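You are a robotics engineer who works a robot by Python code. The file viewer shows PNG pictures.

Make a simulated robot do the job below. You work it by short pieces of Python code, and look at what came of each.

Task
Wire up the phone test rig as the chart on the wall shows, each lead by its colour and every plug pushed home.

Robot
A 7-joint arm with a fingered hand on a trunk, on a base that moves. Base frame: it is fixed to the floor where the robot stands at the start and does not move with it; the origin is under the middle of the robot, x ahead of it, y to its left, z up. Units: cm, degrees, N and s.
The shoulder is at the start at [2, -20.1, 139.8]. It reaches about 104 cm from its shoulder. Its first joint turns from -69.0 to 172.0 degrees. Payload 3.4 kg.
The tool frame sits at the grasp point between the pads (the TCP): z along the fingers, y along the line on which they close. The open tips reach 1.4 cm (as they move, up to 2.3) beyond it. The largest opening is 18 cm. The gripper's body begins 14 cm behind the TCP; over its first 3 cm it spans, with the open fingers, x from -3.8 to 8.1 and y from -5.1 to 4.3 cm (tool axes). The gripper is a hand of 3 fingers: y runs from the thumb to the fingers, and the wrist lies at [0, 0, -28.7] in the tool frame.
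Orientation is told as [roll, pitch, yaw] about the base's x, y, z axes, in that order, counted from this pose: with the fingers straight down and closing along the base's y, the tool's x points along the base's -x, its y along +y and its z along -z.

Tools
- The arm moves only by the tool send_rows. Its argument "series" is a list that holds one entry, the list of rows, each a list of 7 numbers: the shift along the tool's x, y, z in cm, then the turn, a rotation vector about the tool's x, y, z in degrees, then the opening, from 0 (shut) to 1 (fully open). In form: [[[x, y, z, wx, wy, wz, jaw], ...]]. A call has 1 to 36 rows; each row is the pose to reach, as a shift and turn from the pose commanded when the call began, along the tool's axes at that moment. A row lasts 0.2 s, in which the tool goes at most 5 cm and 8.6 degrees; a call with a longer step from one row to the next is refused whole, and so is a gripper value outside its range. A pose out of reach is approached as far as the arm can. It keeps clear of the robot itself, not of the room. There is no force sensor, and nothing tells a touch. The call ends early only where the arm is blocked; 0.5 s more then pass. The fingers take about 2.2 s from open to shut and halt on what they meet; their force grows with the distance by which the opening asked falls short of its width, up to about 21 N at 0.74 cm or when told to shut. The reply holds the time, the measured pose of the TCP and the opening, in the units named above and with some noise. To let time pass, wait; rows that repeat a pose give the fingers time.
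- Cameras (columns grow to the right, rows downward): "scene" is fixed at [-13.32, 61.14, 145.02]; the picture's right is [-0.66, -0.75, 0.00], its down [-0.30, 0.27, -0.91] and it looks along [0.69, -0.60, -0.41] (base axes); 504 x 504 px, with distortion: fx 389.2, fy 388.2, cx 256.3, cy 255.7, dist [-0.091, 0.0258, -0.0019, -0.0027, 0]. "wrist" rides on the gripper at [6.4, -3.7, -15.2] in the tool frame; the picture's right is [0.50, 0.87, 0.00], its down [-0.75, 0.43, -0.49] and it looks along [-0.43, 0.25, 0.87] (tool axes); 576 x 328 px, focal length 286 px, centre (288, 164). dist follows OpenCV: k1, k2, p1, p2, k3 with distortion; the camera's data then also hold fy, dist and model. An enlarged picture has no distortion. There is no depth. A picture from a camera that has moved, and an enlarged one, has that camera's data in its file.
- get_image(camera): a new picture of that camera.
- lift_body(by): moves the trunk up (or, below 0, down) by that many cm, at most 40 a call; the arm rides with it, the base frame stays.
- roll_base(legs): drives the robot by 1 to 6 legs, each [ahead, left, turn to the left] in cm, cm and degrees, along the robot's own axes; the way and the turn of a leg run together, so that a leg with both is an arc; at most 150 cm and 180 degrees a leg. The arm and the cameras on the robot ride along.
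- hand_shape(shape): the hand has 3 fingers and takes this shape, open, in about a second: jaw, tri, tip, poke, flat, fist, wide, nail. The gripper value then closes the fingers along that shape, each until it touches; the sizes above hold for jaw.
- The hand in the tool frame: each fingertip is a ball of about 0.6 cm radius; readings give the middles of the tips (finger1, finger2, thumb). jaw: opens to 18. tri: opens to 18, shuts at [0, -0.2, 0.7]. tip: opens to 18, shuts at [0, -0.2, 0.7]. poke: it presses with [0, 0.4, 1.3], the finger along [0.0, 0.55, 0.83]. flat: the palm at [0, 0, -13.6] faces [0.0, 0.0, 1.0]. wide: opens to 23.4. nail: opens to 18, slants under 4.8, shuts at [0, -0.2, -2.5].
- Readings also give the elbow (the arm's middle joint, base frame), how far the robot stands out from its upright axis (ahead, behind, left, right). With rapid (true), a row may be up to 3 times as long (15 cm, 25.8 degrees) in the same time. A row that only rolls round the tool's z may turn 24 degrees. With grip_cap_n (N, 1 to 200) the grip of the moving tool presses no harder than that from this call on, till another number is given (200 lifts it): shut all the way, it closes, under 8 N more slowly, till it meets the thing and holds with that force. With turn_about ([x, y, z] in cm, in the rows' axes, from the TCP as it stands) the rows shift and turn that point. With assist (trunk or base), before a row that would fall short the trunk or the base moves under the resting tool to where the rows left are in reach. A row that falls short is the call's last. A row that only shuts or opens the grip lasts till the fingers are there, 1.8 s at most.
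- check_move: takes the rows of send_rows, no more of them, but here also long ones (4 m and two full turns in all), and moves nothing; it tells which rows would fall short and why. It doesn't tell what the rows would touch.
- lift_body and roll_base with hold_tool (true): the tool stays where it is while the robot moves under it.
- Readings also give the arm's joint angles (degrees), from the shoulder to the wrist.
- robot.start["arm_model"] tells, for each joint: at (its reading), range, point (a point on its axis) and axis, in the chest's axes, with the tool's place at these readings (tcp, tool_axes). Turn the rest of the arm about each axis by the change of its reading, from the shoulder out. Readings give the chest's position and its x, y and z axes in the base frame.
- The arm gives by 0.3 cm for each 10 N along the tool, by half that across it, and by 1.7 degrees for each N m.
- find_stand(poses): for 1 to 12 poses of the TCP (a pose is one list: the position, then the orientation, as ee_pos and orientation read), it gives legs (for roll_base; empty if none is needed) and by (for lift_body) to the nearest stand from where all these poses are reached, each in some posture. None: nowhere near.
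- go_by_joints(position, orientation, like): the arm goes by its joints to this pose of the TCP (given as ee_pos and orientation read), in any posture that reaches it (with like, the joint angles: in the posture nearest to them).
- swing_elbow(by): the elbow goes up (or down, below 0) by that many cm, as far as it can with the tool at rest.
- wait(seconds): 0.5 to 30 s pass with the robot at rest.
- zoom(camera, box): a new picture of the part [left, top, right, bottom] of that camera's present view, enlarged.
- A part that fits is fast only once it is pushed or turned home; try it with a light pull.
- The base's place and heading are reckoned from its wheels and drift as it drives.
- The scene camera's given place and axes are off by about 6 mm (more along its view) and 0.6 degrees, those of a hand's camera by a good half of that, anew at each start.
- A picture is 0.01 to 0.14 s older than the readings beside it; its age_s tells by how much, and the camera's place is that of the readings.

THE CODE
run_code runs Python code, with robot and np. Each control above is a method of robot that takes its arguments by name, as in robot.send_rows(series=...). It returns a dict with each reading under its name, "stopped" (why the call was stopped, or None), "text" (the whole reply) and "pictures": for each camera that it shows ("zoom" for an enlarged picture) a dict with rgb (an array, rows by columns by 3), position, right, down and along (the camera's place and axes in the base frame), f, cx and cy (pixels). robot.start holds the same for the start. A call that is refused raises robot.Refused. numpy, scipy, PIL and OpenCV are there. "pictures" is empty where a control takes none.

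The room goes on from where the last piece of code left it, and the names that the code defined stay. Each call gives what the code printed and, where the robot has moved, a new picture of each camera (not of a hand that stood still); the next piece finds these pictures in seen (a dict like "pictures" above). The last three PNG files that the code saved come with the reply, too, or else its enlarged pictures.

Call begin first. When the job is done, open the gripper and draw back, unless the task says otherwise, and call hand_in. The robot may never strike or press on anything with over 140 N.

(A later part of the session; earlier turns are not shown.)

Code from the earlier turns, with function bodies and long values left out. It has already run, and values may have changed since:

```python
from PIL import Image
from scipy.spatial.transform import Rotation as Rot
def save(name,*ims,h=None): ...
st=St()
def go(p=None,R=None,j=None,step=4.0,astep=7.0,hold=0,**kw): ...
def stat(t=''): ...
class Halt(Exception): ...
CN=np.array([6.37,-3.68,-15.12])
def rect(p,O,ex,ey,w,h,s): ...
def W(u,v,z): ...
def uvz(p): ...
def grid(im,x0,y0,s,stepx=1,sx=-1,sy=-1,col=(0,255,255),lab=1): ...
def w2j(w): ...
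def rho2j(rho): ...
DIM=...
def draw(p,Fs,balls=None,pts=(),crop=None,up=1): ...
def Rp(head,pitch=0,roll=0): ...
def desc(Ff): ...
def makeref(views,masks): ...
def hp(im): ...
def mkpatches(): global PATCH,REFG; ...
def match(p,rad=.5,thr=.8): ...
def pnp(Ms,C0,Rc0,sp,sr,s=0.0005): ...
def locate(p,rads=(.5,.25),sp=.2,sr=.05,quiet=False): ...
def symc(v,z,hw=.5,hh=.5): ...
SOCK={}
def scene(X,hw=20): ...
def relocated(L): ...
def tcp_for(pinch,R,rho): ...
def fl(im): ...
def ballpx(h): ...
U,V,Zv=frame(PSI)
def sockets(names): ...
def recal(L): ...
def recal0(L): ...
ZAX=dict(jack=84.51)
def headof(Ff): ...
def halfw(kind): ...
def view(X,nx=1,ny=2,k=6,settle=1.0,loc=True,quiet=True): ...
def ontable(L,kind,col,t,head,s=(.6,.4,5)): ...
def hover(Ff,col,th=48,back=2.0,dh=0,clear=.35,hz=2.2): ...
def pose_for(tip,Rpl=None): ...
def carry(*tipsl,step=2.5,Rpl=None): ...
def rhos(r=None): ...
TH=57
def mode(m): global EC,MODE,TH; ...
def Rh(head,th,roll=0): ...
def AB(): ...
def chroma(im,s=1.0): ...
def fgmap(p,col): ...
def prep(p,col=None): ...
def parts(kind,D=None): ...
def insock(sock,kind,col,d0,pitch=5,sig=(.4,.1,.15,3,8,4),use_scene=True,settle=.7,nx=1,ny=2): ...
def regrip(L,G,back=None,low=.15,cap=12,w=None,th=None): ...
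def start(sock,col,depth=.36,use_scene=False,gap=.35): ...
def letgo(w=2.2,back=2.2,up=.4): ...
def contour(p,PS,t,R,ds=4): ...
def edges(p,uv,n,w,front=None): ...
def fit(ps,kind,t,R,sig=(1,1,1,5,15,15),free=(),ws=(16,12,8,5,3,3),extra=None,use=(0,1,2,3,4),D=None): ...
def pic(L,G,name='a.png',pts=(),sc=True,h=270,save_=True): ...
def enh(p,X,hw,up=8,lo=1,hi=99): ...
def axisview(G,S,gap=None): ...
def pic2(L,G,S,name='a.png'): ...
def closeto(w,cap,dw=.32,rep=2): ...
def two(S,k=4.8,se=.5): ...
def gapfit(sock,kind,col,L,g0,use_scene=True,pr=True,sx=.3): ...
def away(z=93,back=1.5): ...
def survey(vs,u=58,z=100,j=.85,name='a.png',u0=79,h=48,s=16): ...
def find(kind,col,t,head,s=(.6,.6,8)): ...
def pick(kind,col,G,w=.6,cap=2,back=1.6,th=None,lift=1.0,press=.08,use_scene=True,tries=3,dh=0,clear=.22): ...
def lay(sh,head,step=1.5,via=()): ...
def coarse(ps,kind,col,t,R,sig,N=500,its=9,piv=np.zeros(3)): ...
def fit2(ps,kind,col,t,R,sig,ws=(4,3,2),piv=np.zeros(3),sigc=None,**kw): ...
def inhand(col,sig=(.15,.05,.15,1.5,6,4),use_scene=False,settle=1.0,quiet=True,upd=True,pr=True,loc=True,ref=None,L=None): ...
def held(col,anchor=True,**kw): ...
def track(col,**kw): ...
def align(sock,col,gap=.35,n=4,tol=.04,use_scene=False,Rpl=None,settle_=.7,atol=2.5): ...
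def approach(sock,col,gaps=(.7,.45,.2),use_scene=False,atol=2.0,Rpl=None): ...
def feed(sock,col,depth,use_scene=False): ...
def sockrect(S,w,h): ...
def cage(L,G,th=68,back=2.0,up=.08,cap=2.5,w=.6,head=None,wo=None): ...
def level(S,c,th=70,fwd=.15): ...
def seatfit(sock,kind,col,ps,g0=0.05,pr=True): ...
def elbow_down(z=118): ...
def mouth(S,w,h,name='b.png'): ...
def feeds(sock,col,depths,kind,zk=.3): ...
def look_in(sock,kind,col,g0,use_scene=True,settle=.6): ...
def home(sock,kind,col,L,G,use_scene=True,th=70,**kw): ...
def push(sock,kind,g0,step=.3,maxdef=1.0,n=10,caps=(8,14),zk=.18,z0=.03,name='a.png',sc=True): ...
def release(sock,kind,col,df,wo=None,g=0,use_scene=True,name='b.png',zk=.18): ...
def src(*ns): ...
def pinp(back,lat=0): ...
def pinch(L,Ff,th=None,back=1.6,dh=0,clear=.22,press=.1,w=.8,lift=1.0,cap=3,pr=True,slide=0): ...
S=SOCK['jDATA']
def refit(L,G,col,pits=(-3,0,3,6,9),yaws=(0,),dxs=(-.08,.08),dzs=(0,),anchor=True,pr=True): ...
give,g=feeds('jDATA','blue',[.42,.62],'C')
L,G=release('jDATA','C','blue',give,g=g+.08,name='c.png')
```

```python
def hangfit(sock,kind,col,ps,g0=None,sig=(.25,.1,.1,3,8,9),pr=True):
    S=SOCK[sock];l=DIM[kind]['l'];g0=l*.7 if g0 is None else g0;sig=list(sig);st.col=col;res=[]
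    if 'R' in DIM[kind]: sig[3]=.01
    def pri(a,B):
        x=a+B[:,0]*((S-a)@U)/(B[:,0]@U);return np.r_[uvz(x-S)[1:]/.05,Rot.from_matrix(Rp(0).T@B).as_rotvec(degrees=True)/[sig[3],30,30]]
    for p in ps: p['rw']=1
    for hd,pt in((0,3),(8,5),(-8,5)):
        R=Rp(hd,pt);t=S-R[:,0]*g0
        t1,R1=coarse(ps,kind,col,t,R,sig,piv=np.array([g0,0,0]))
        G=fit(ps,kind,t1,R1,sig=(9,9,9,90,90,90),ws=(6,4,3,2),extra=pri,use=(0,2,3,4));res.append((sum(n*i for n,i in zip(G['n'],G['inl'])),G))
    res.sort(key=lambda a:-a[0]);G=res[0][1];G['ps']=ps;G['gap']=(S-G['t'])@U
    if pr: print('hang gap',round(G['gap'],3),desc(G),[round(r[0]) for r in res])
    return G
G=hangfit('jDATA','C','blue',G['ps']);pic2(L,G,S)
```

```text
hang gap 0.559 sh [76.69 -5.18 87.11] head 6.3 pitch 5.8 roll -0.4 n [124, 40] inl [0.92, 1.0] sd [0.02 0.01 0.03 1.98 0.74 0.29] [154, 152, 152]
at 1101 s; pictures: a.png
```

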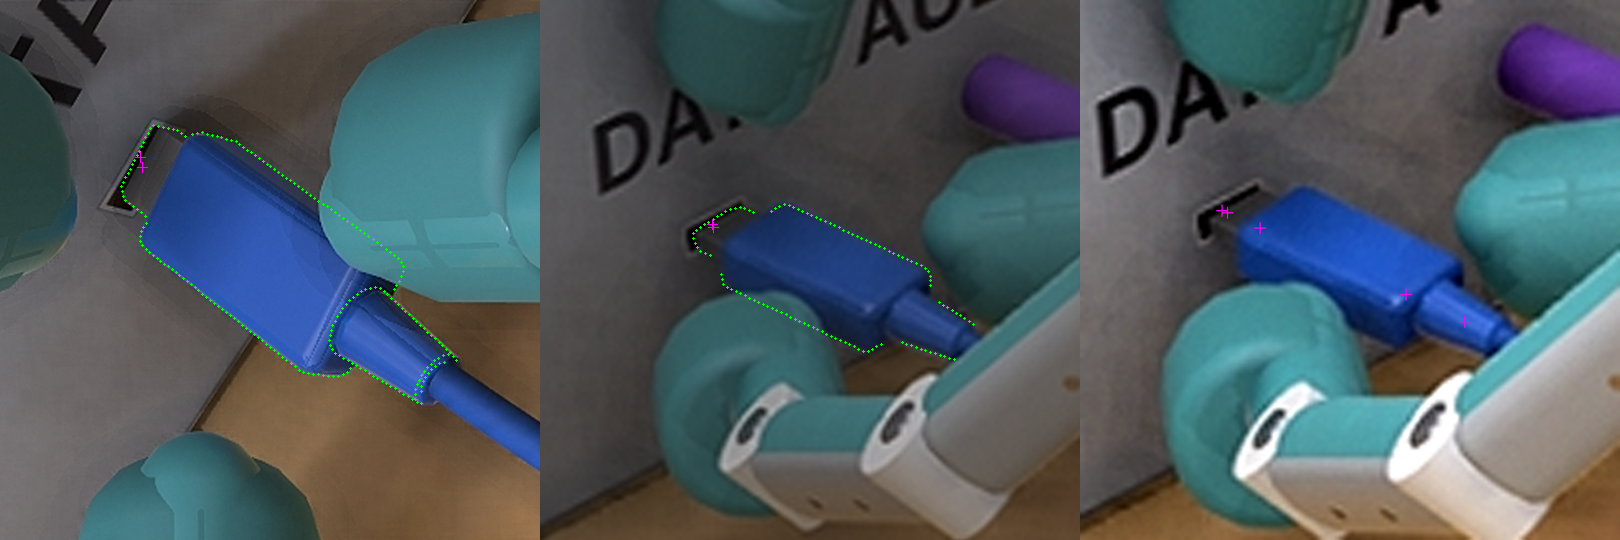

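```python
c=cage(L,G,th=70,back=DIM['C']['L']+.2,up=.03,cap=2.5,w=.45,head=3);a=two(S)
level(S,c,70,.1);b=two(S);save('a.png',a,b)
```

```text
cage [1.08 0.95 1.03] 1.13 [[73.76, -6.53, 86.32], [73.6, -4.8, 86.41], [74.24, -5.62, 87.81]] [73.99 -5.48 86.84]
t 1107.5 tool [73.27 -5.51 87.1 ] tool-cmd [ 0.   -0.01 -0.08] [1.08 0.95 1.03] 1.13
t 1109.3 tool [73.24 -5.07 87.36] tool-cmd [-0.1  -0.02 -0.15] [1.   0.95 1.03] 1.14
at 1109 s; pictures: scene, wrist, a.png
```

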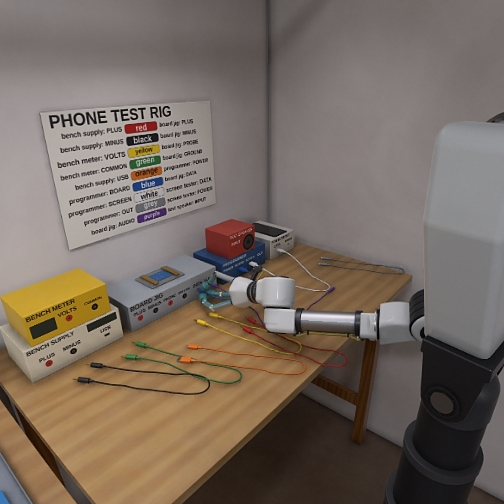

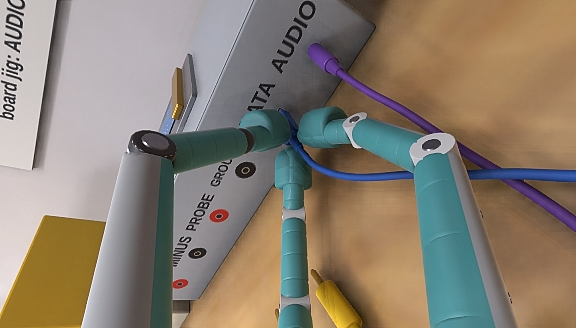

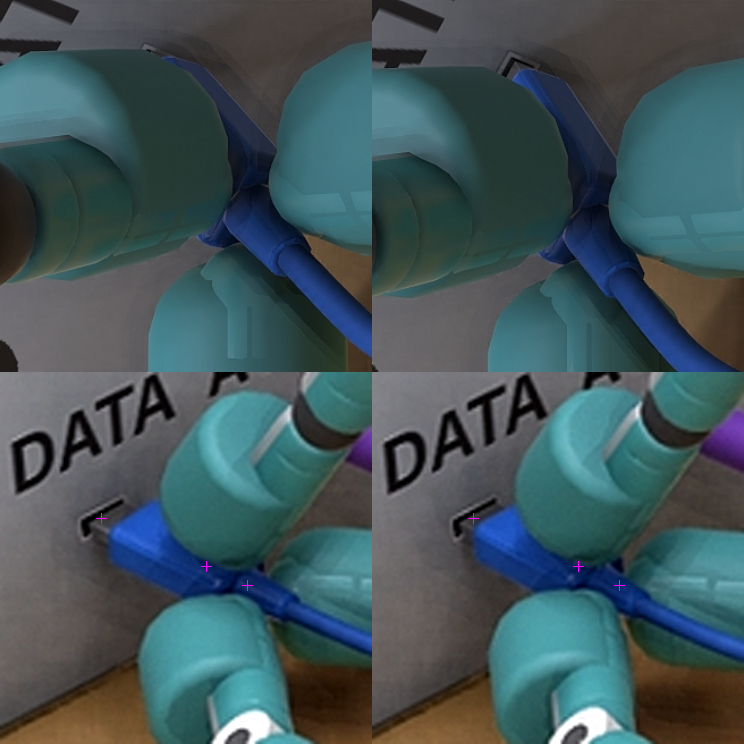

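```python
give=push('jDATA','C',.45,z0=.08)
```

```text
push 0 adv -0.04/0.45 give [ 0.34 -0.01  0.16] centre [-3.24  0.01 -0.08] [0.81 0.85 0.61]
 push 1 adv 0.27/0.45 give [0.33 0.03 0.03] centre [-2.93 -0.03  0.11] [0.76 0.78 0.26]
 push 2 adv 0.38/0.45 give [ 0.52 -0.    0.11] centre [-2.83  0.    0.03] [0.78 0.78 0.26]
 push 3 adv 0.41/0.45 give [0.79 0.01 0.11] centre [-2.79 -0.01  0.06] [0.86 0.77 0.11]
 push 4 adv 0.45/0.45 give [1.05 0.01 0.14] centre [-2.76 -0.01  0.08] [1.02 0.77 0.11]
at 1121 s; pictures: scene, wrist, a.png
```

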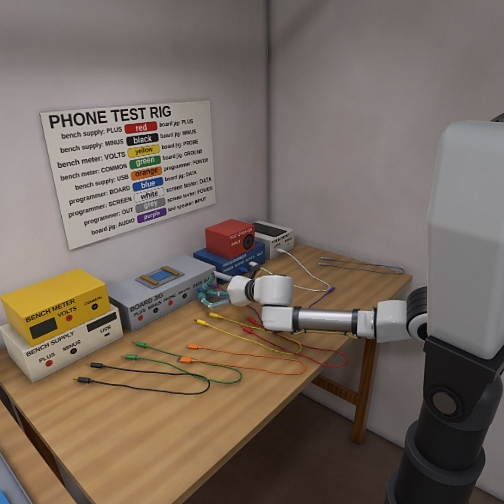

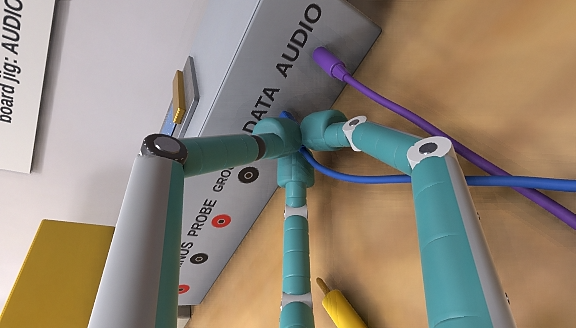

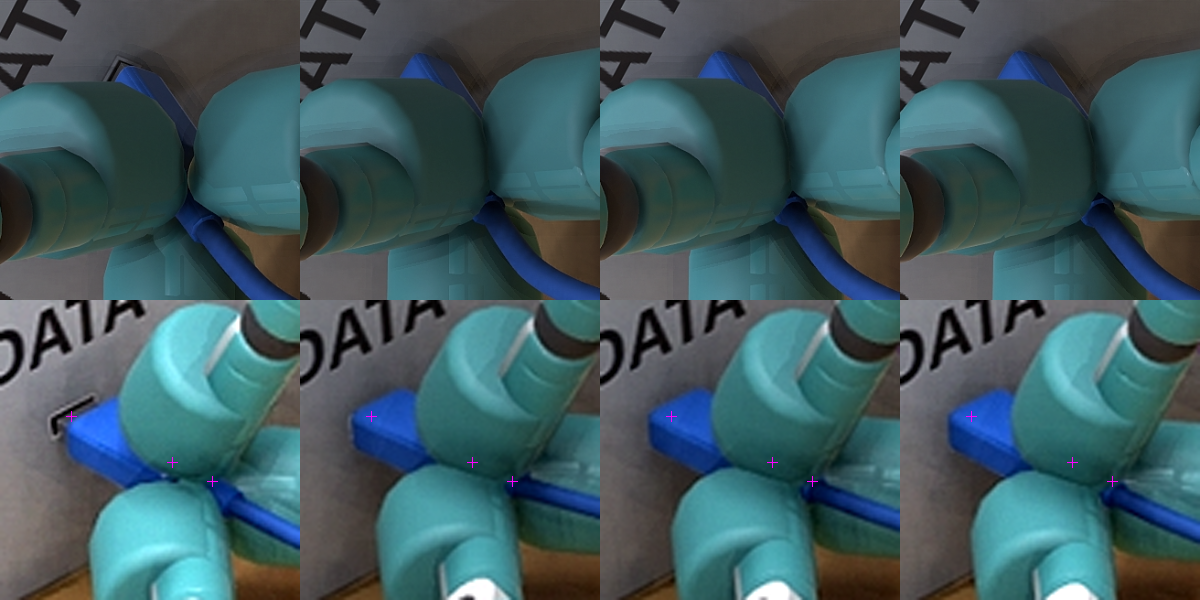

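```python
L,G=release('jDATA','C','blue',give)
```

```text
seat gap -0.009 sh [77.26 -5.06 87.2 ] head 0.1 pitch 0.2 roll 0.3 n [114, 55] inl [0.81, 0.96] sd [0.04 0.02 0.02 1.25 0.57 0.44]
at 1126 s; pictures: scene, wrist, b.png
```

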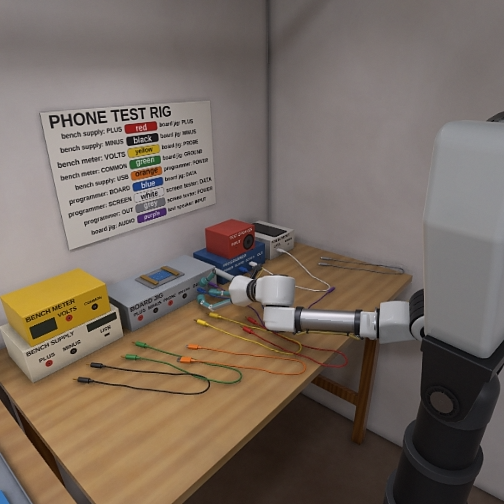

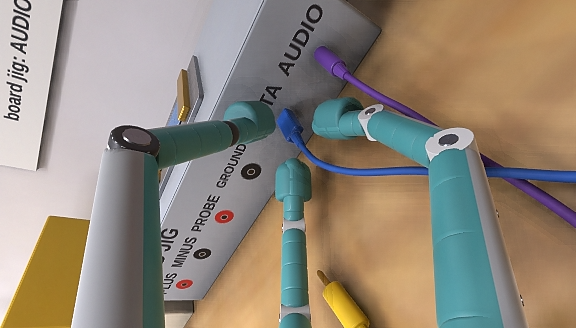

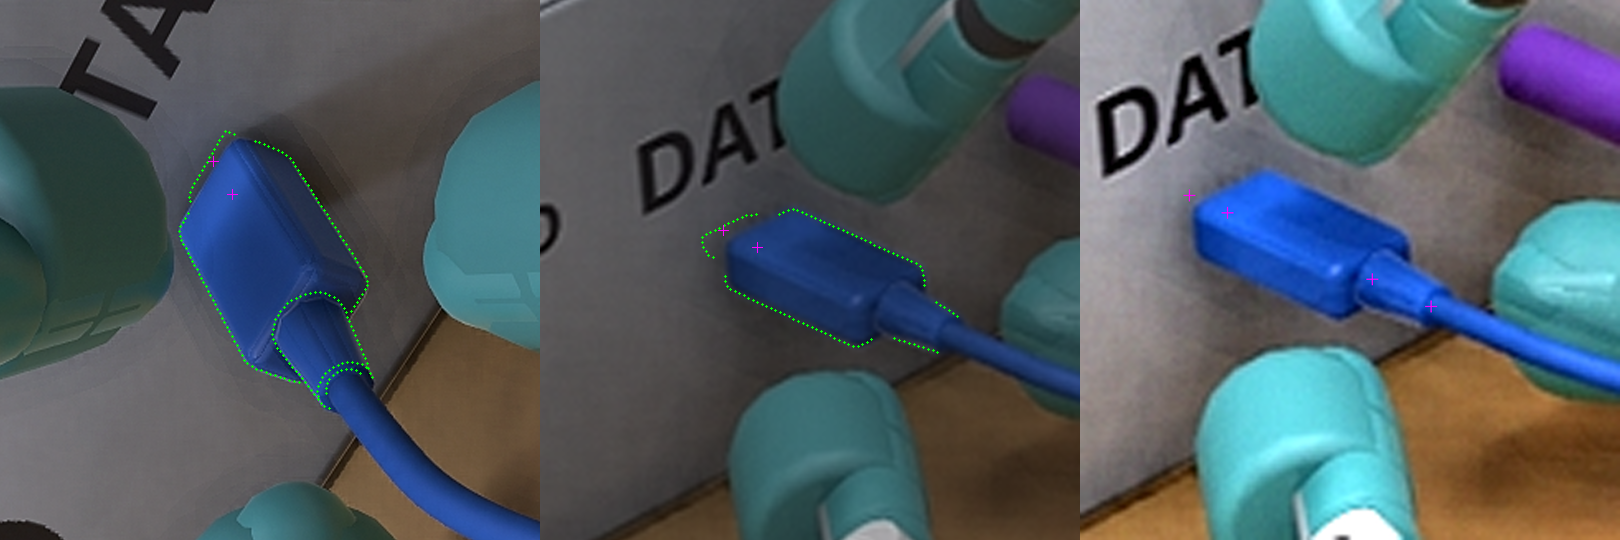

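```python
away();go(W(58,-30,95),Rh(0,55),j=.3,step=3)
t=W(61.0,-48.4,84.6);X=t-1.0*Rp(23)[:,0]
go(W(57,-47,90),Rh(0,57),step=3);stat()
L1=view(X,1,2,5,settle=1)
go(W(59.5,-47.5,91),Rh(0,35),step=2,astep=5);stat()
L2=view(X,1,2,5,settle=1)
save('a.png',L1['rgb'],L2['rgb'])
```

```text
t 1133.0 pos [63.41, -38.17, 90.03] dev [ 0.15 -0.01  0.03] [-0.21  0.07  0.3 ] w 5.37 elb [4.6, -42.5, 116.91] q [3.5, 62.9, -28.9, 93.2, 30.2, -14.7, -147.6]
 t 1136.2 pos [66.03, -38.27, 91.08] dev [0.23 0.02 0.08] [ 0.03 -0.2  -0.  ] w 5.38 elb [13.15, -43.0, 121.38] q [35.5, 64.5, -49.9, 90.0, 59.2, -44.8, -163.9]
at 1137 s; pictures: scene, wrist, a.png
```

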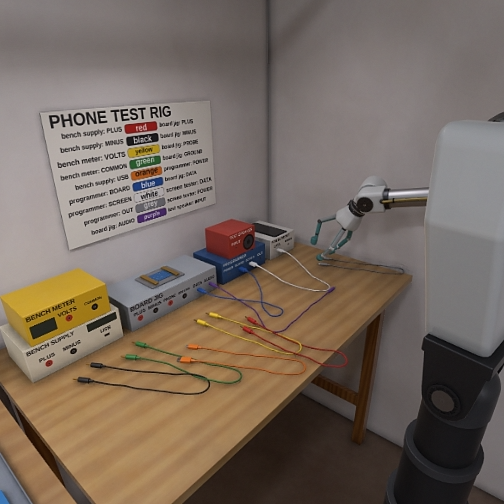

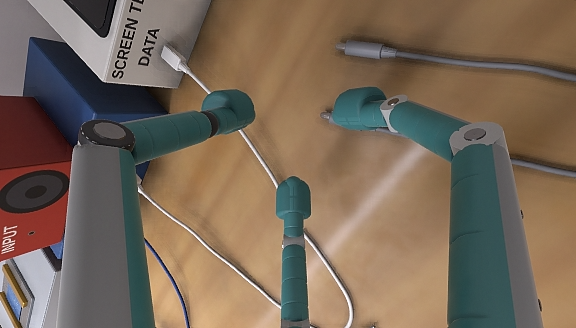

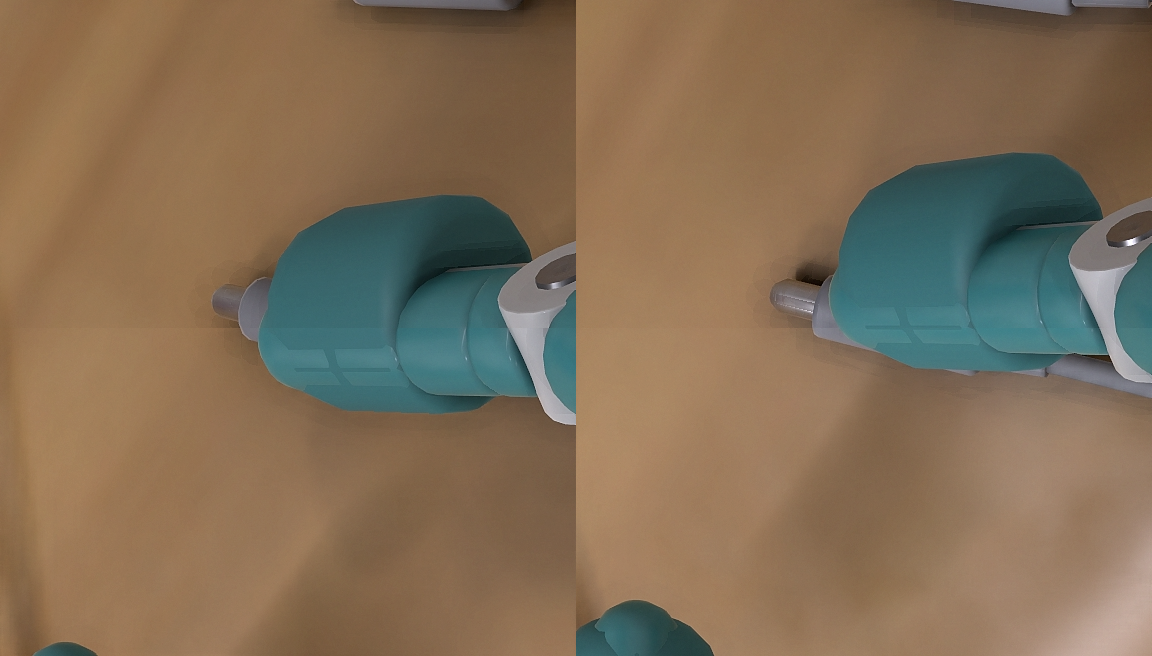

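```python
def aim(X,R,d=4,**kw):
    a=R@(-CN/np.linalg.norm(CN));go(np.array(X)-d*a,R,**kw)
aim(X,Rh(0,35),4.5,step=2,j=.35);stat();L2=view(X,1,2,5,settle=1)
aim(X,Rh(0,57),5.5,step=2,astep=5);stat();L1=view(X,1,2,5,settle=1)
Zs=scene(t);Zs['inner']=False
DIM['barrel'].update(s0=.36,s1=.26,sl=1.0);ZAX['barrel']=84.58
G=fit2([L1,L2,Zs],'barrel','grey',t,Rp(23),sig=(.5,.5,.05,.01,1,6))
G=fit([L1,L2,Zs],'barrel',G['t'],G['R'],sig=(1,1,1,.01,3,10),free=('R','L','r','l','c','rt','s0','s1','sl'),ws=(12,8,5,3,3));print(desc(G),{k:round(v,3) for k,v in G['D'].items()})
save('a.png',draw(L1,G,crop=(X,270),up=1.5),draw(L2,G,crop=(X,270),up=1.5),draw(Zs,G,crop=(X,270),up=4))
```

```text
t 1138.4 pos [65.54, -41.55, 88.52] dev [ 0.22 -0.16  0.04] [ 0.04 -0.3  -0.  ] w 6.28 elb [13.08, -43.01, 121.35] q [34.7, 64.2, -50.3, 84.6, 63.4, -41.0, -170.2]
 t 1141.0 pos [63.58, -42.15, 88.35] dev [ 0.16 -0.09  0.05] [-0.2  -0.03  0.4 ] w 6.27 elb [6.02, -43.32, 118.83] q [8.9, 65.7, -37.2, 86.3, 37.0, -7.2, -150.8]
sh [ 60.87 -48.67  84.53] head 22.9 pitch -0.1 roll 0.0 n [156, 184, 48] inl [0.96, 0.97, 0.96] sd [0.02 0.01 0.02 0.01 0.69 0.19] {'R': np.float64(0.501), 'L': np.float64(2.657), 'r': np.float64(0.274), 'l': np.float64(0.847), 'c': np.float64(0.164), 'rt': np.float64(0.17), 's0': np.float64(0.354), 's1': np.float64(0.261), 'sl': np.float64(1.012)}
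at 1142 s; pictures: scene, wrist, a.png
```

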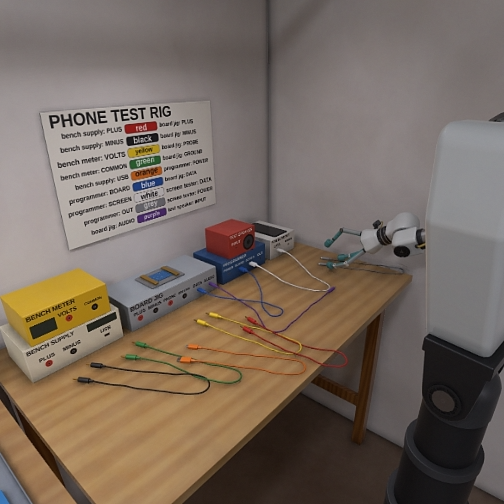

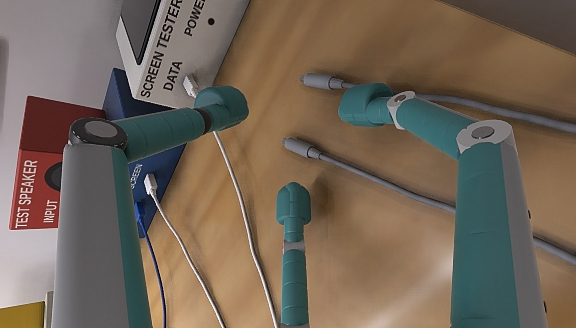

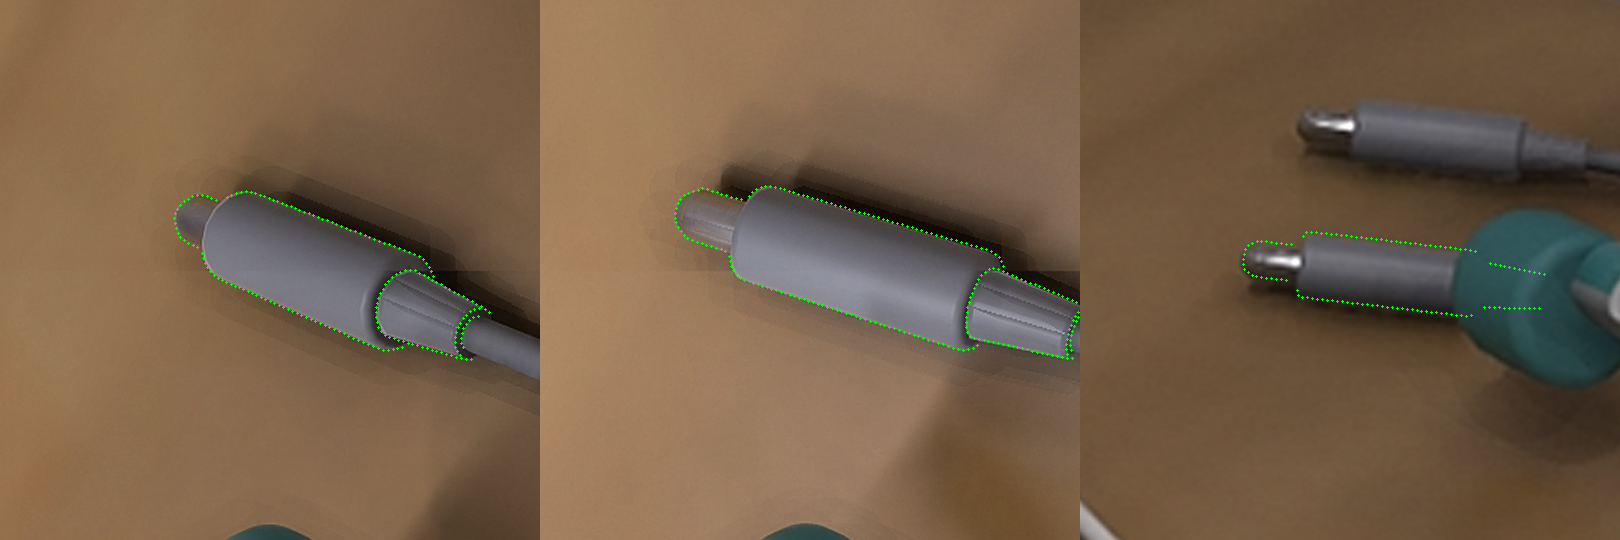

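```python
DIM['barrel'].update(R=.5,L=2.657,r=.275,l=.86,c=.17,rt=.165,s0=.355,s1=.26,sl=1.01);ZAX['barrel']=84.53
def pick(kind,col,G,w=.6,cap=2,back=1.6,th=None,lift=1.0,press=.08,use_scene=True,tries=3,hh=None,clear=.22,slide=0):
    th=th or TH
    for k in range(tries):
        dh=0 if hh is None else np.clip(headof(G),*hh)-headof(G)
        L,G=hover(G,col,th=th,back=back,dh=dh);st.last=(L,G)
        if G['n'][0]<80 or G['inl'][0]<.55: print('poor fit');pic(L,G);raise Halt()
        dh=0 if hh is None else np.clip(headof(G),*hh)-headof(G)
        pinch(L,G,th=th,back=back,press=press,w=w,cap=cap,lift=lift,dh=dh,clear=clear,slide=slide)
        if dh:
            Rn=Rp(headof(G)+.8*dh);Rt_=Rh(headof(G)+dh,th);st.g['t']=st.g['t']+Rt_.T@(back*(Rn[:,0]-G['R'][:,0]));st.g['R']=Rt_.T@Rn
        L,G2,ok=held(col,use_scene=use_scene,settle=.5)
        if ok: return L,G2
        print('missed');pic(L,G2,'miss.png')
        if k==tries-1: break
        go(j=rho2j((halfw(kind)+.95)/.866),hold=1);go(st.p+[0,0,1],step=1);L,G=find(kind,col,G['t'],headof(G))
    raise Halt()
go(st.p+W(0,2,0),step=2)
L,G=pick('barrel','grey',G,hh=(-20,11),tries=1);stat();pic(L,G)
```

```text
hover sh [ 60.83 -48.66  84.53] head 22.7 pitch 0.1 roll 0.0 n [199] inl [0.98] sd [0.02 0.01 0.02 0.01 0.25 0.13]
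 shut t 1151.0 z [84.8  84.85 85.81] [1.15 1.01 0.71] 0.83 dev [ 0.07 -0.08  0.12]
hand sh [ 60.98 -48.95  85.77] head 15.8 pitch 5.0 roll -0.3 n [87, 7] inl [0.93, 1.0] tip [ 61.81 -48.72  85.85] pinch [-1.59  0.02  0.19] dtip [0.03 0.02 0.39] drot [-0.  -5.1  2.2]
 t 1152.8 pos [65.76, -40.11, 86.6] dev [0.2  0.04 0.08] [-0.46  0.07  0.25] w 0.83 elb [13.8, -43.54, 124.75] q [51.7, 68.5, -96.7, 75.3, 49.0, 13.8, -150.1]
at 1153 s; pictures: scene, wrist, a.png
```

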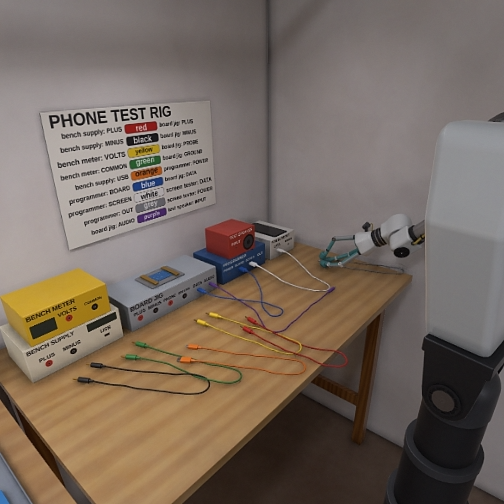

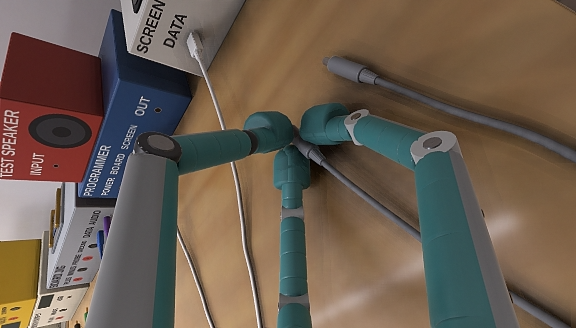

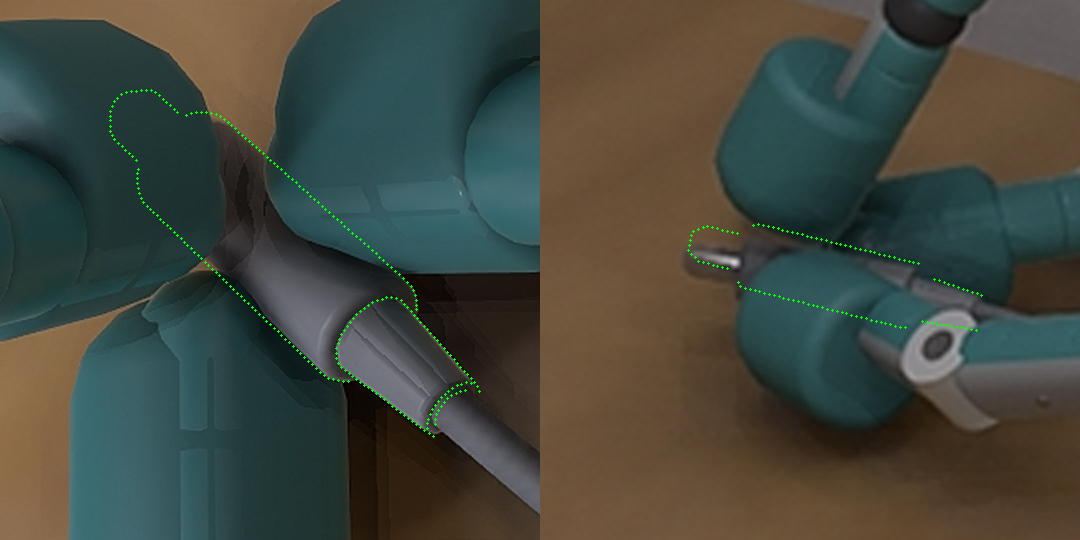

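```python
G=refit(L,G,'grey',pits=(-6,-3,0),dxs=(-.1,0),dzs=(0,.15));im=pic(L,G,save_=False)
S=SOCK['pOUT']
carry(W(62.5,-47.5,87.5),step=1.2,Rpl=Rp(12));carry(W(66,-40,88),W(70.5,-34.8,87.4),step=1.5);stat()
L,G,ok=held('grey',use_scene=True,settle=.5);print(ok,rhos());G=refit(L,G,'grey',pits=(-4,0,4),dxs=(-.05,.05),dzs=(0,.1));save('b.png',*im);pic(L,G)
```

```text
119 sh [ 60.97 -48.89  85.58] head 17.2 pitch 1.2 roll -0.3 n [92, 16] inl [0.99, 0.88]
119 sh [ 60.97 -48.89  85.58] head 17.1 pitch 1.3 roll -0.3 n [92, 17] inl [0.99, 0.82]
119 sh [ 60.97 -48.89  85.58] head 17.1 pitch 1.3 roll -0.3 n [92, 17] inl [0.99, 0.82]
118 sh [ 60.98 -48.88  85.58] head 17.1 pitch 1.3 roll -0.3 n [91, 17] inl [0.99, 0.82]
114 sh [ 60.98 -48.88  85.56] head 17.2 pitch 1.1 roll -0.3 n [91, 17] inl [0.99, 0.71]
pin [-1.61 -0.01  0.28]
 t 1157.5 pos [72.12, -24.42, 88.45] dev [0.04 0.03 0.03] [-0.04  0.06  0.06] w 0.8 elb [12.85, -33.03, 107.75] q [18.8, 40.9, -35.7, 87.8, 9.3, -33.9, -137.2]
hand sh [ 69.74 -34.86  87.42] head 0.5 pitch 0.3 roll -0.1 n [81, 8] inl [0.94, 1.0] tip [ 70.6  -34.85  87.42] pinch [-1.62 -0.    0.27] dtip [0.01 0.01 0.03] drot [ 0.  -0.3  0.5]
True [1.15 1.01 0.71]
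103 sh [ 69.73 -34.86  87.41] head -0.0 pitch 1.5 roll -0.1 n [88, 9] inl [0.97, 1.0]
103 sh [ 69.73 -34.86  87.41] head -0.0 pitch 1.5 roll -0.1 n [88, 9] inl [0.97, 1.0]
103 sh [ 69.73 -34.86  87.41] head -0.0 pitch 1.5 roll -0.1 n [88, 9] inl [0.97, 1.0]
103 sh [ 69.73 -34.86  87.41] head -0.0 pitch 1.5 roll -0.1 n [88, 9] inl [0.97, 1.0]
103 sh [ 69.73 -34.86  87.41] head -0.0 pitch 1.5 roll -0.1 n [88, 9] inl [0.97, 1.0]
pin [-1.6  -0.02  0.31]
at 1159 s; pictures: scene, wrist, b.png, a.png
```

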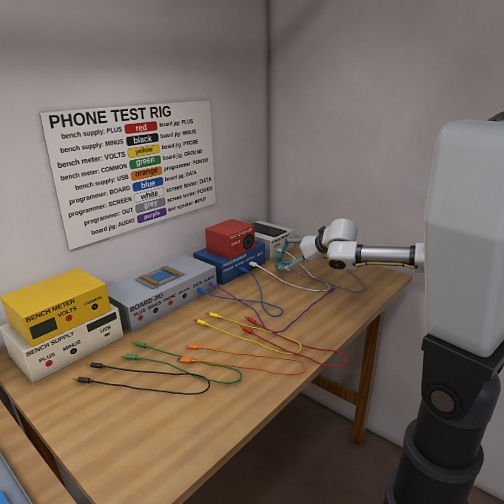

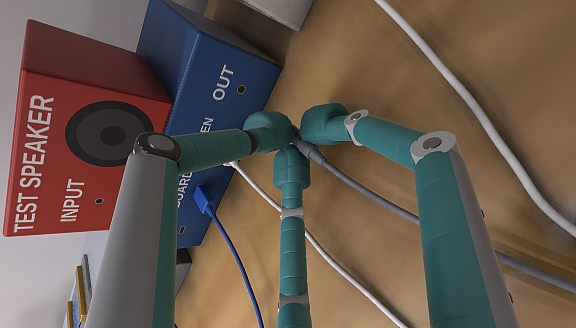

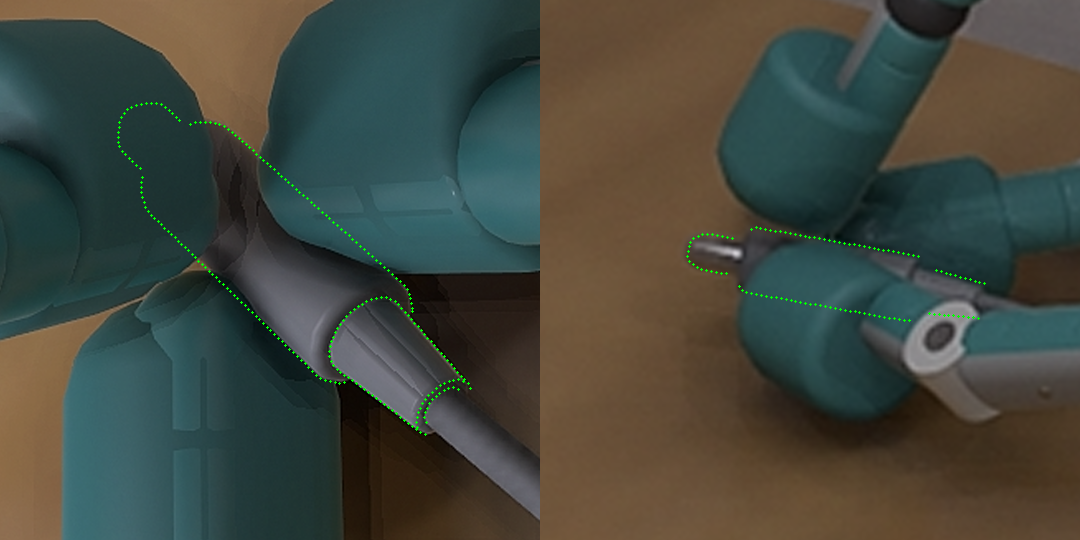

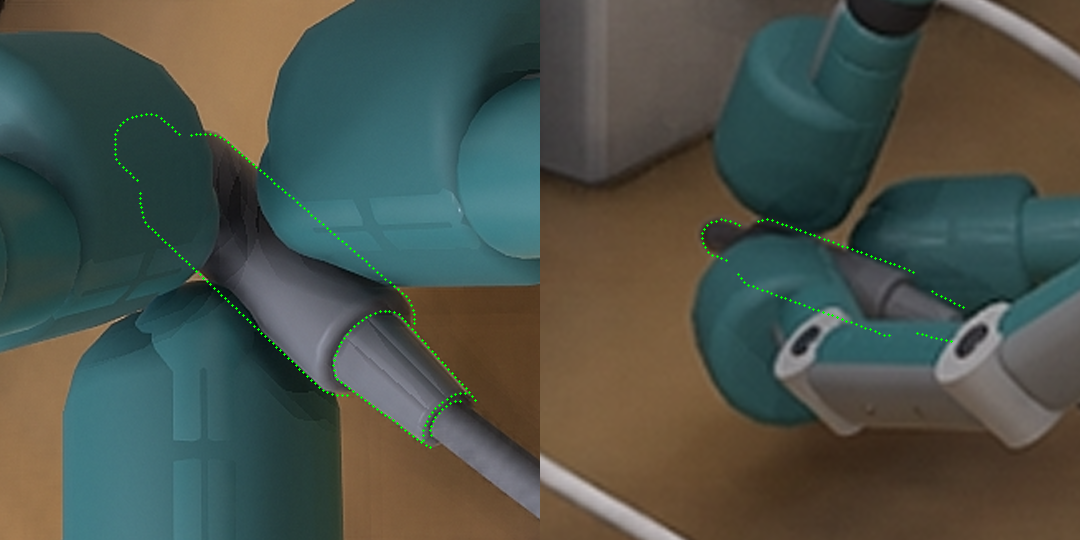

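```python
carry(S-U,step=1.5)
L,G=approach('pOUT','grey',use_scene=True);im=pic(L,G,pts=[S],save_=False)
L,G=feed('pOUT','grey',.3,use_scene=True);save('b.png',*im);pic2(L,G,S)
```

```text
appr [-0.71  0.04 -0.02] dtip [ 0.   -0.02  0.01] drot [-0.  -0.2 -0.4] [91, 7] [0.96, 1.0]
 appr [-0.49 -0.02 -0.02] dtip [ 0.01 -0.03  0.04] drot [-0.  -0.9 -0.6] [90, 6] [1.0, 1.0]
 appr [-0.21 -0.04  0.07] dtip [ 0.01 -0.03  0.05] drot [-0.  -1.  -0.6] [91, 5] [0.99, 1.0]
 feed 0.3 tip [ 0.39  0.01 -0.03] dtip [ 0.05 -0.01  0.01] drot [-0.   0.2  0.2] [8, 6] [0.62, 1.0] hand [ 0.11 -0.01 -0.01] [0.95 0.85 0.93]
at 1174 s; pictures: scene, wrist, b.png, a.png
```

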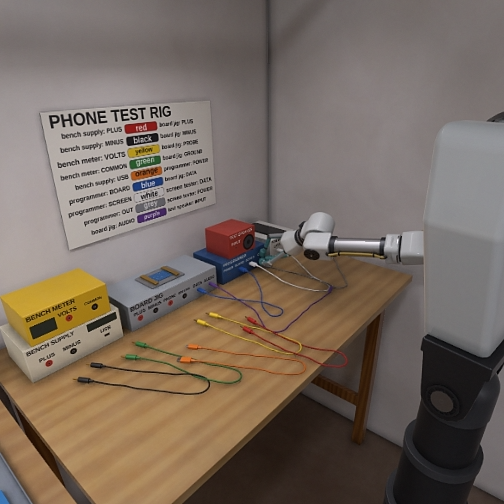

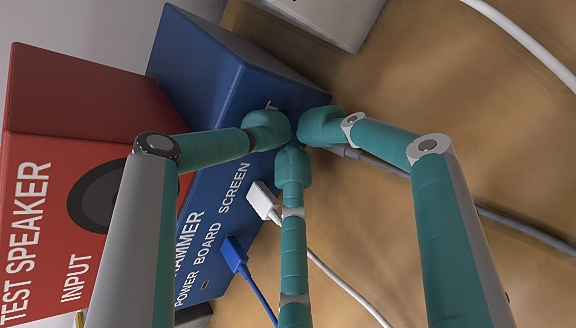

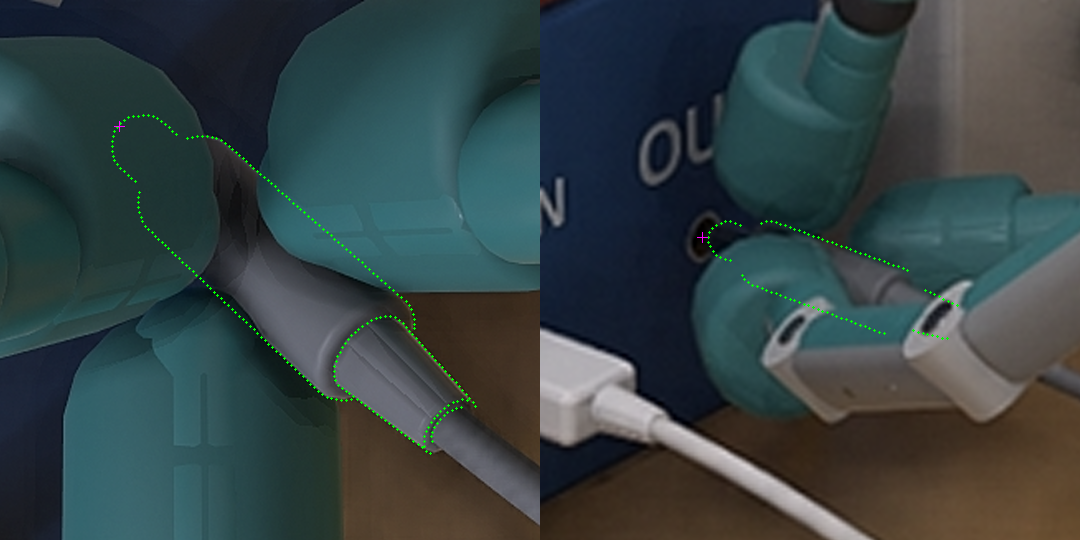

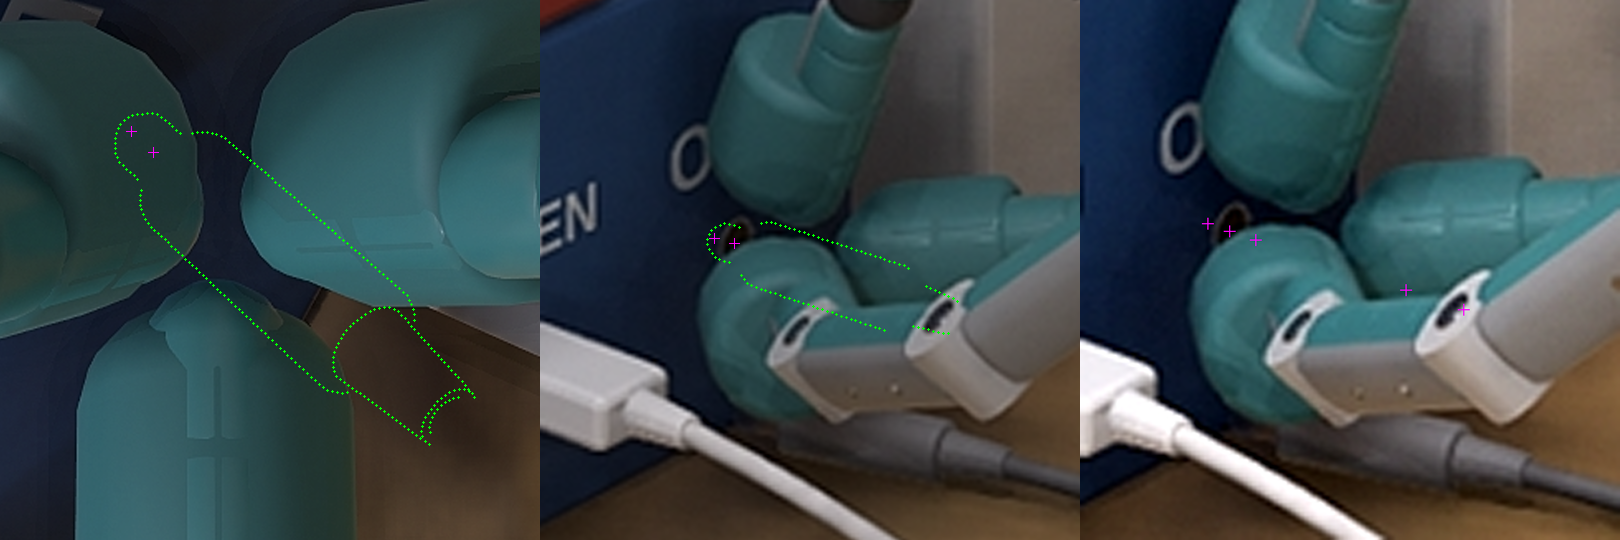

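```python
go(st.p+W(-2.5,0,1),j=.3,step=1)
t=W(76.2,-34.7,84.53);X=t-1.2*U
aim(X,Rh(0,50),5.5,step=1.5,astep=4);stat()
L,G=find('barrel','grey',t,3);pic(L,G)
p=L['low'];Image.fromarray(grid(rect(p,W(79,-20,84.25),-V,-U,24,26,30).astype(np.uint8),-20,79,30,lab=2)).save('b.png')
```

```text
t 1176.5 pos [76.68, -25.88, 88.64] dev [ 0.09 -0.01  0.01] [0.1  0.01 0.2 ] w 5.35 elb [18.98, -34.4, 112.88] q [34.6, 44.6, -48.8, 78.7, 33.5, -32.5, -152.2]
find sh [ 76.28 -34.63  84.53] head 13.9 pitch 0.1 roll -0.0 n [163, 48] inl [0.97, 0.98]
at 1177 s; pictures: scene, wrist, a.png, b.png
```

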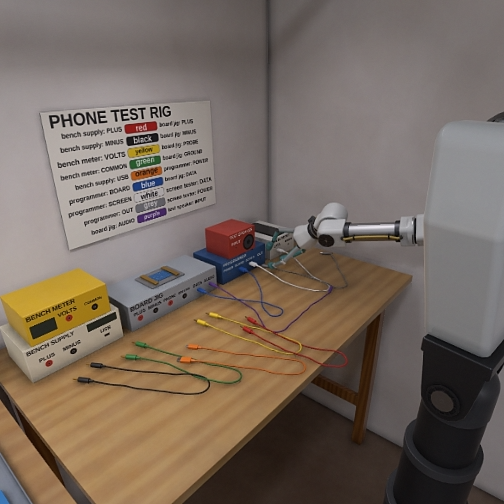

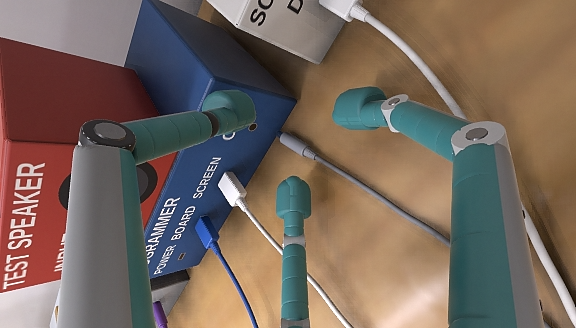

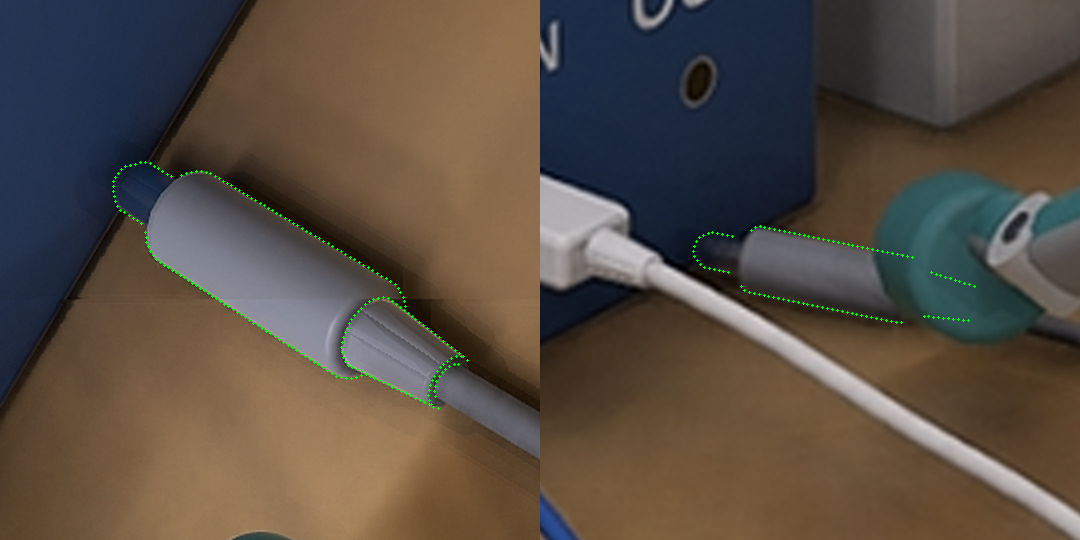

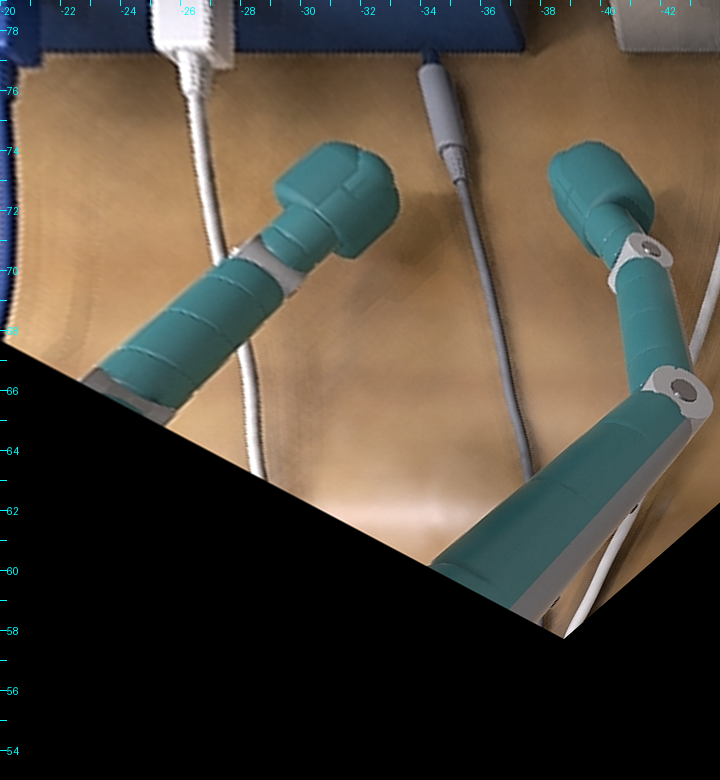

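```python
GG=G
def cline(p,col,u0,u1,v0,v1,z=84.23,s=40):
    im=rect(p,W(u1,v0,z),-V,-U,v0-v1,u1-u0,s).astype(np.float32);return im
X=W(61,-29.5,84.23);ims=[]
go(st.p+W(-3,0,1.5),step=1.5)
for th,d in((57,7),(30,7)):
    aim(X,Rh(0,th),d,step=2.5,astep=5,j=.5);L=view(X,1,2,3,settle=1)
    ims.append(grid(cline(L,'white',55,67,-26,-33).astype(np.uint8),-26,67,40,lab=1))
Zs=scene(X);ims.append(grid(cline(Zs,'white',55,67,-26,-33).astype(np.uint8),-26,67,40,lab=1))
save('a.png',*ims);stat()
```

```text
t 1183.9 pos [63.37, -23.21, 90.51] dev [ 0.13 -0.05  0.06] [ 0.11 -0.08  0.2 ] w 8.97 elb [15.04, -39.18, 115.91] q [31.1, 54.5, -46.3, 104.1, 42.7, -62.8, -147.2]
at 1184 s; pictures: scene, wrist, a.png
```

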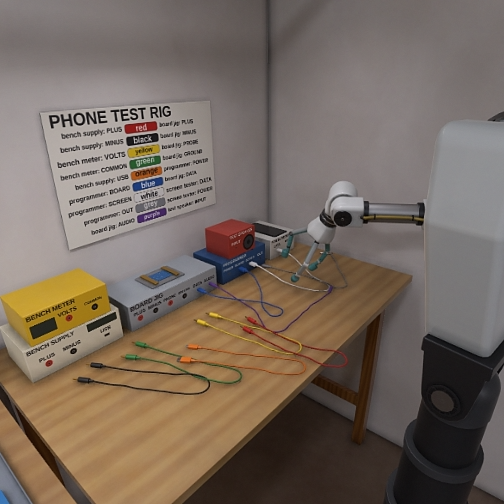

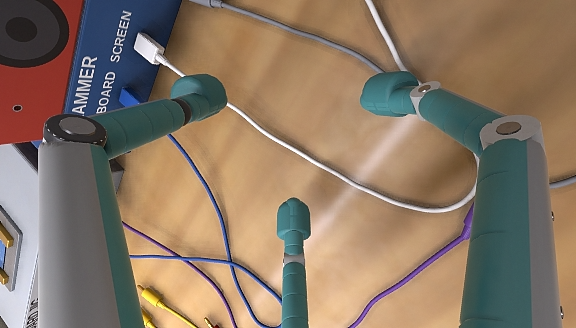

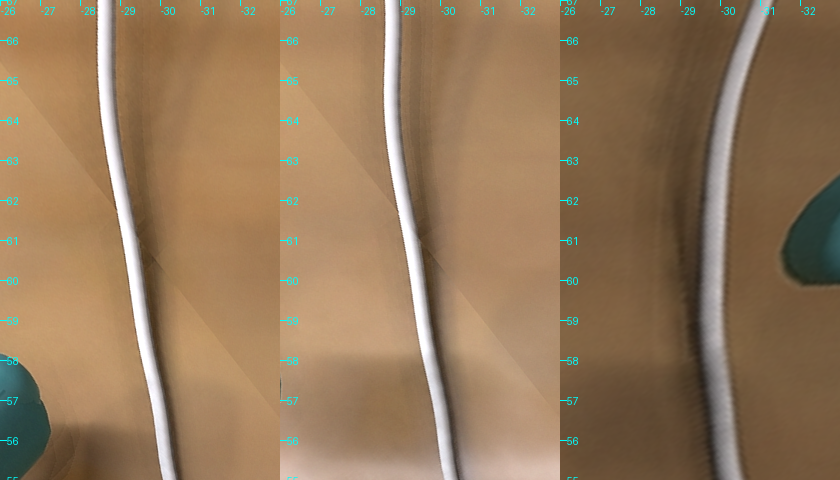

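```python
go(W(70,-35,90),Rh(10,57),j=.15,step=3,astep=5);elbow_down()
L,G=pick('barrel','grey',GG,tries=2);G=refit(L,G,'grey',pits=(-4,0),dxs=(-.05,),dzs=(0,.12),pr=False);print(desc(G))
RID=(W(58,-29.73,84.94),9.5);Rr=Rp(RID[1]);tipr=RID[0]+Rr[:,0]*DIM['barrel']['l']
carry(W(74,-35,87),W(66,-33,89),tipr+[0,0,2],tipr+[0,0,.6],step=1.5,Rpl=Rr)
L,G,ok=held('grey',use_scene=True,settle=.5);print(ok,rhos());G=refit(L,G,'grey',pits=(-3,0,3),dxs=(0,),dzs=(0,.1));pic(L,G,pts=[RID[0]-[0,0,.5],RID[0]-Rr[:,0]*3-[0,0,.5]])
```

```text
hover sh [ 76.27 -34.64  84.54] head 13.9 pitch 0.1 roll 0.0 n [202] inl [0.99] sd [0.02 0.01 0.02 0.01 0.27 0.19]
 shut t 1199.1 z [84.76 84.94 86.  ] [0.99 1.02 0.93] 1.03 dev [ 0.21 -0.01 -0.01]
hand sh [ 76.14 -34.34  85.41] head 19.2 pitch 5.4 roll -0.4 n [35, 5] inl [0.74, 1.0] tip [ 76.95 -34.05  85.49] pinch [-1.56  0.15  0.74] dtip [ 0.05  0.08 -0.15] drot [-0.  -5.4  5.4]
missed
find sh [ 76.19 -34.41  84.53] head 15.8 pitch -0.1 roll 0.0 n [155, 22] inl [0.99, 0.68]
hover sh [ 76.19 -34.41  84.54] head 15.7 pitch 0.0 roll 0.0 n [185] inl [1.0] sd [0.02 0.01 0.02 0.01 0.37 0.22]
 shut t 1211.2 z [84.85 84.78 85.96] [1.02 1.12 0.94] 0.93 dev [ 0.12 -0.03  0.09]
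hand sh [ 76.15 -34.25  85.58] head 18.6 pitch -0.8 roll 0.0 n [91, 17] inl [0.95, 0.94] tip [ 76.96 -33.98  85.57] pinch [-1.61  0.04  0.22] dtip [-0.01  0.12  0.09] drot [-0.   0.9  2.8]
pin [-1.63  0.01  0.27]
sh [ 76.17 -34.24  85.57] head 17.9 pitch 0.7 roll 0.0 n [101, 14] inl [0.99, 1.0] sd [0.04 0.02 0.02 0.01 0.78 0.42]
hand sh [ 58.03 -29.78  85.57] head 10.5 pitch -0.4 roll -0.2 n [102, 29] inl [0.97, 0.93] tip [ 58.88 -29.62  85.56] pinch [-1.64 -0.02  0.31] dtip [ 0.    0.07 -0.04] drot [0.  0.2 0.9]
True [1.02 1.12 0.94]
152 sh [ 58.03 -29.78  85.57] head 10.5 pitch -0.3 roll -0.2 n [102, 29] inl [0.96, 0.93]
152 sh [ 58.03 -29.78  85.57] head 10.5 pitch -0.3 roll -0.2 n [102, 29] inl [0.96, 0.93]
152 sh [ 58.03 -29.78  85.57] head 10.5 pitch -0.3 roll -0.2 n [102, 29] inl [0.96, 0.93]
152 sh [ 58.03 -29.78  85.57] head 10.5 pitch -0.4 roll -0.2 n [102, 29] inl [0.96, 0.93]
152 sh [ 58.03 -29.78  85.57] head 10.5 pitch -0.4 roll -0.2 n [102, 29] inl [0.96, 0.93]
pin [-1.64 -0.02  0.31]
at 1218 s; pictures: scene, wrist, miss.png, a.png
```

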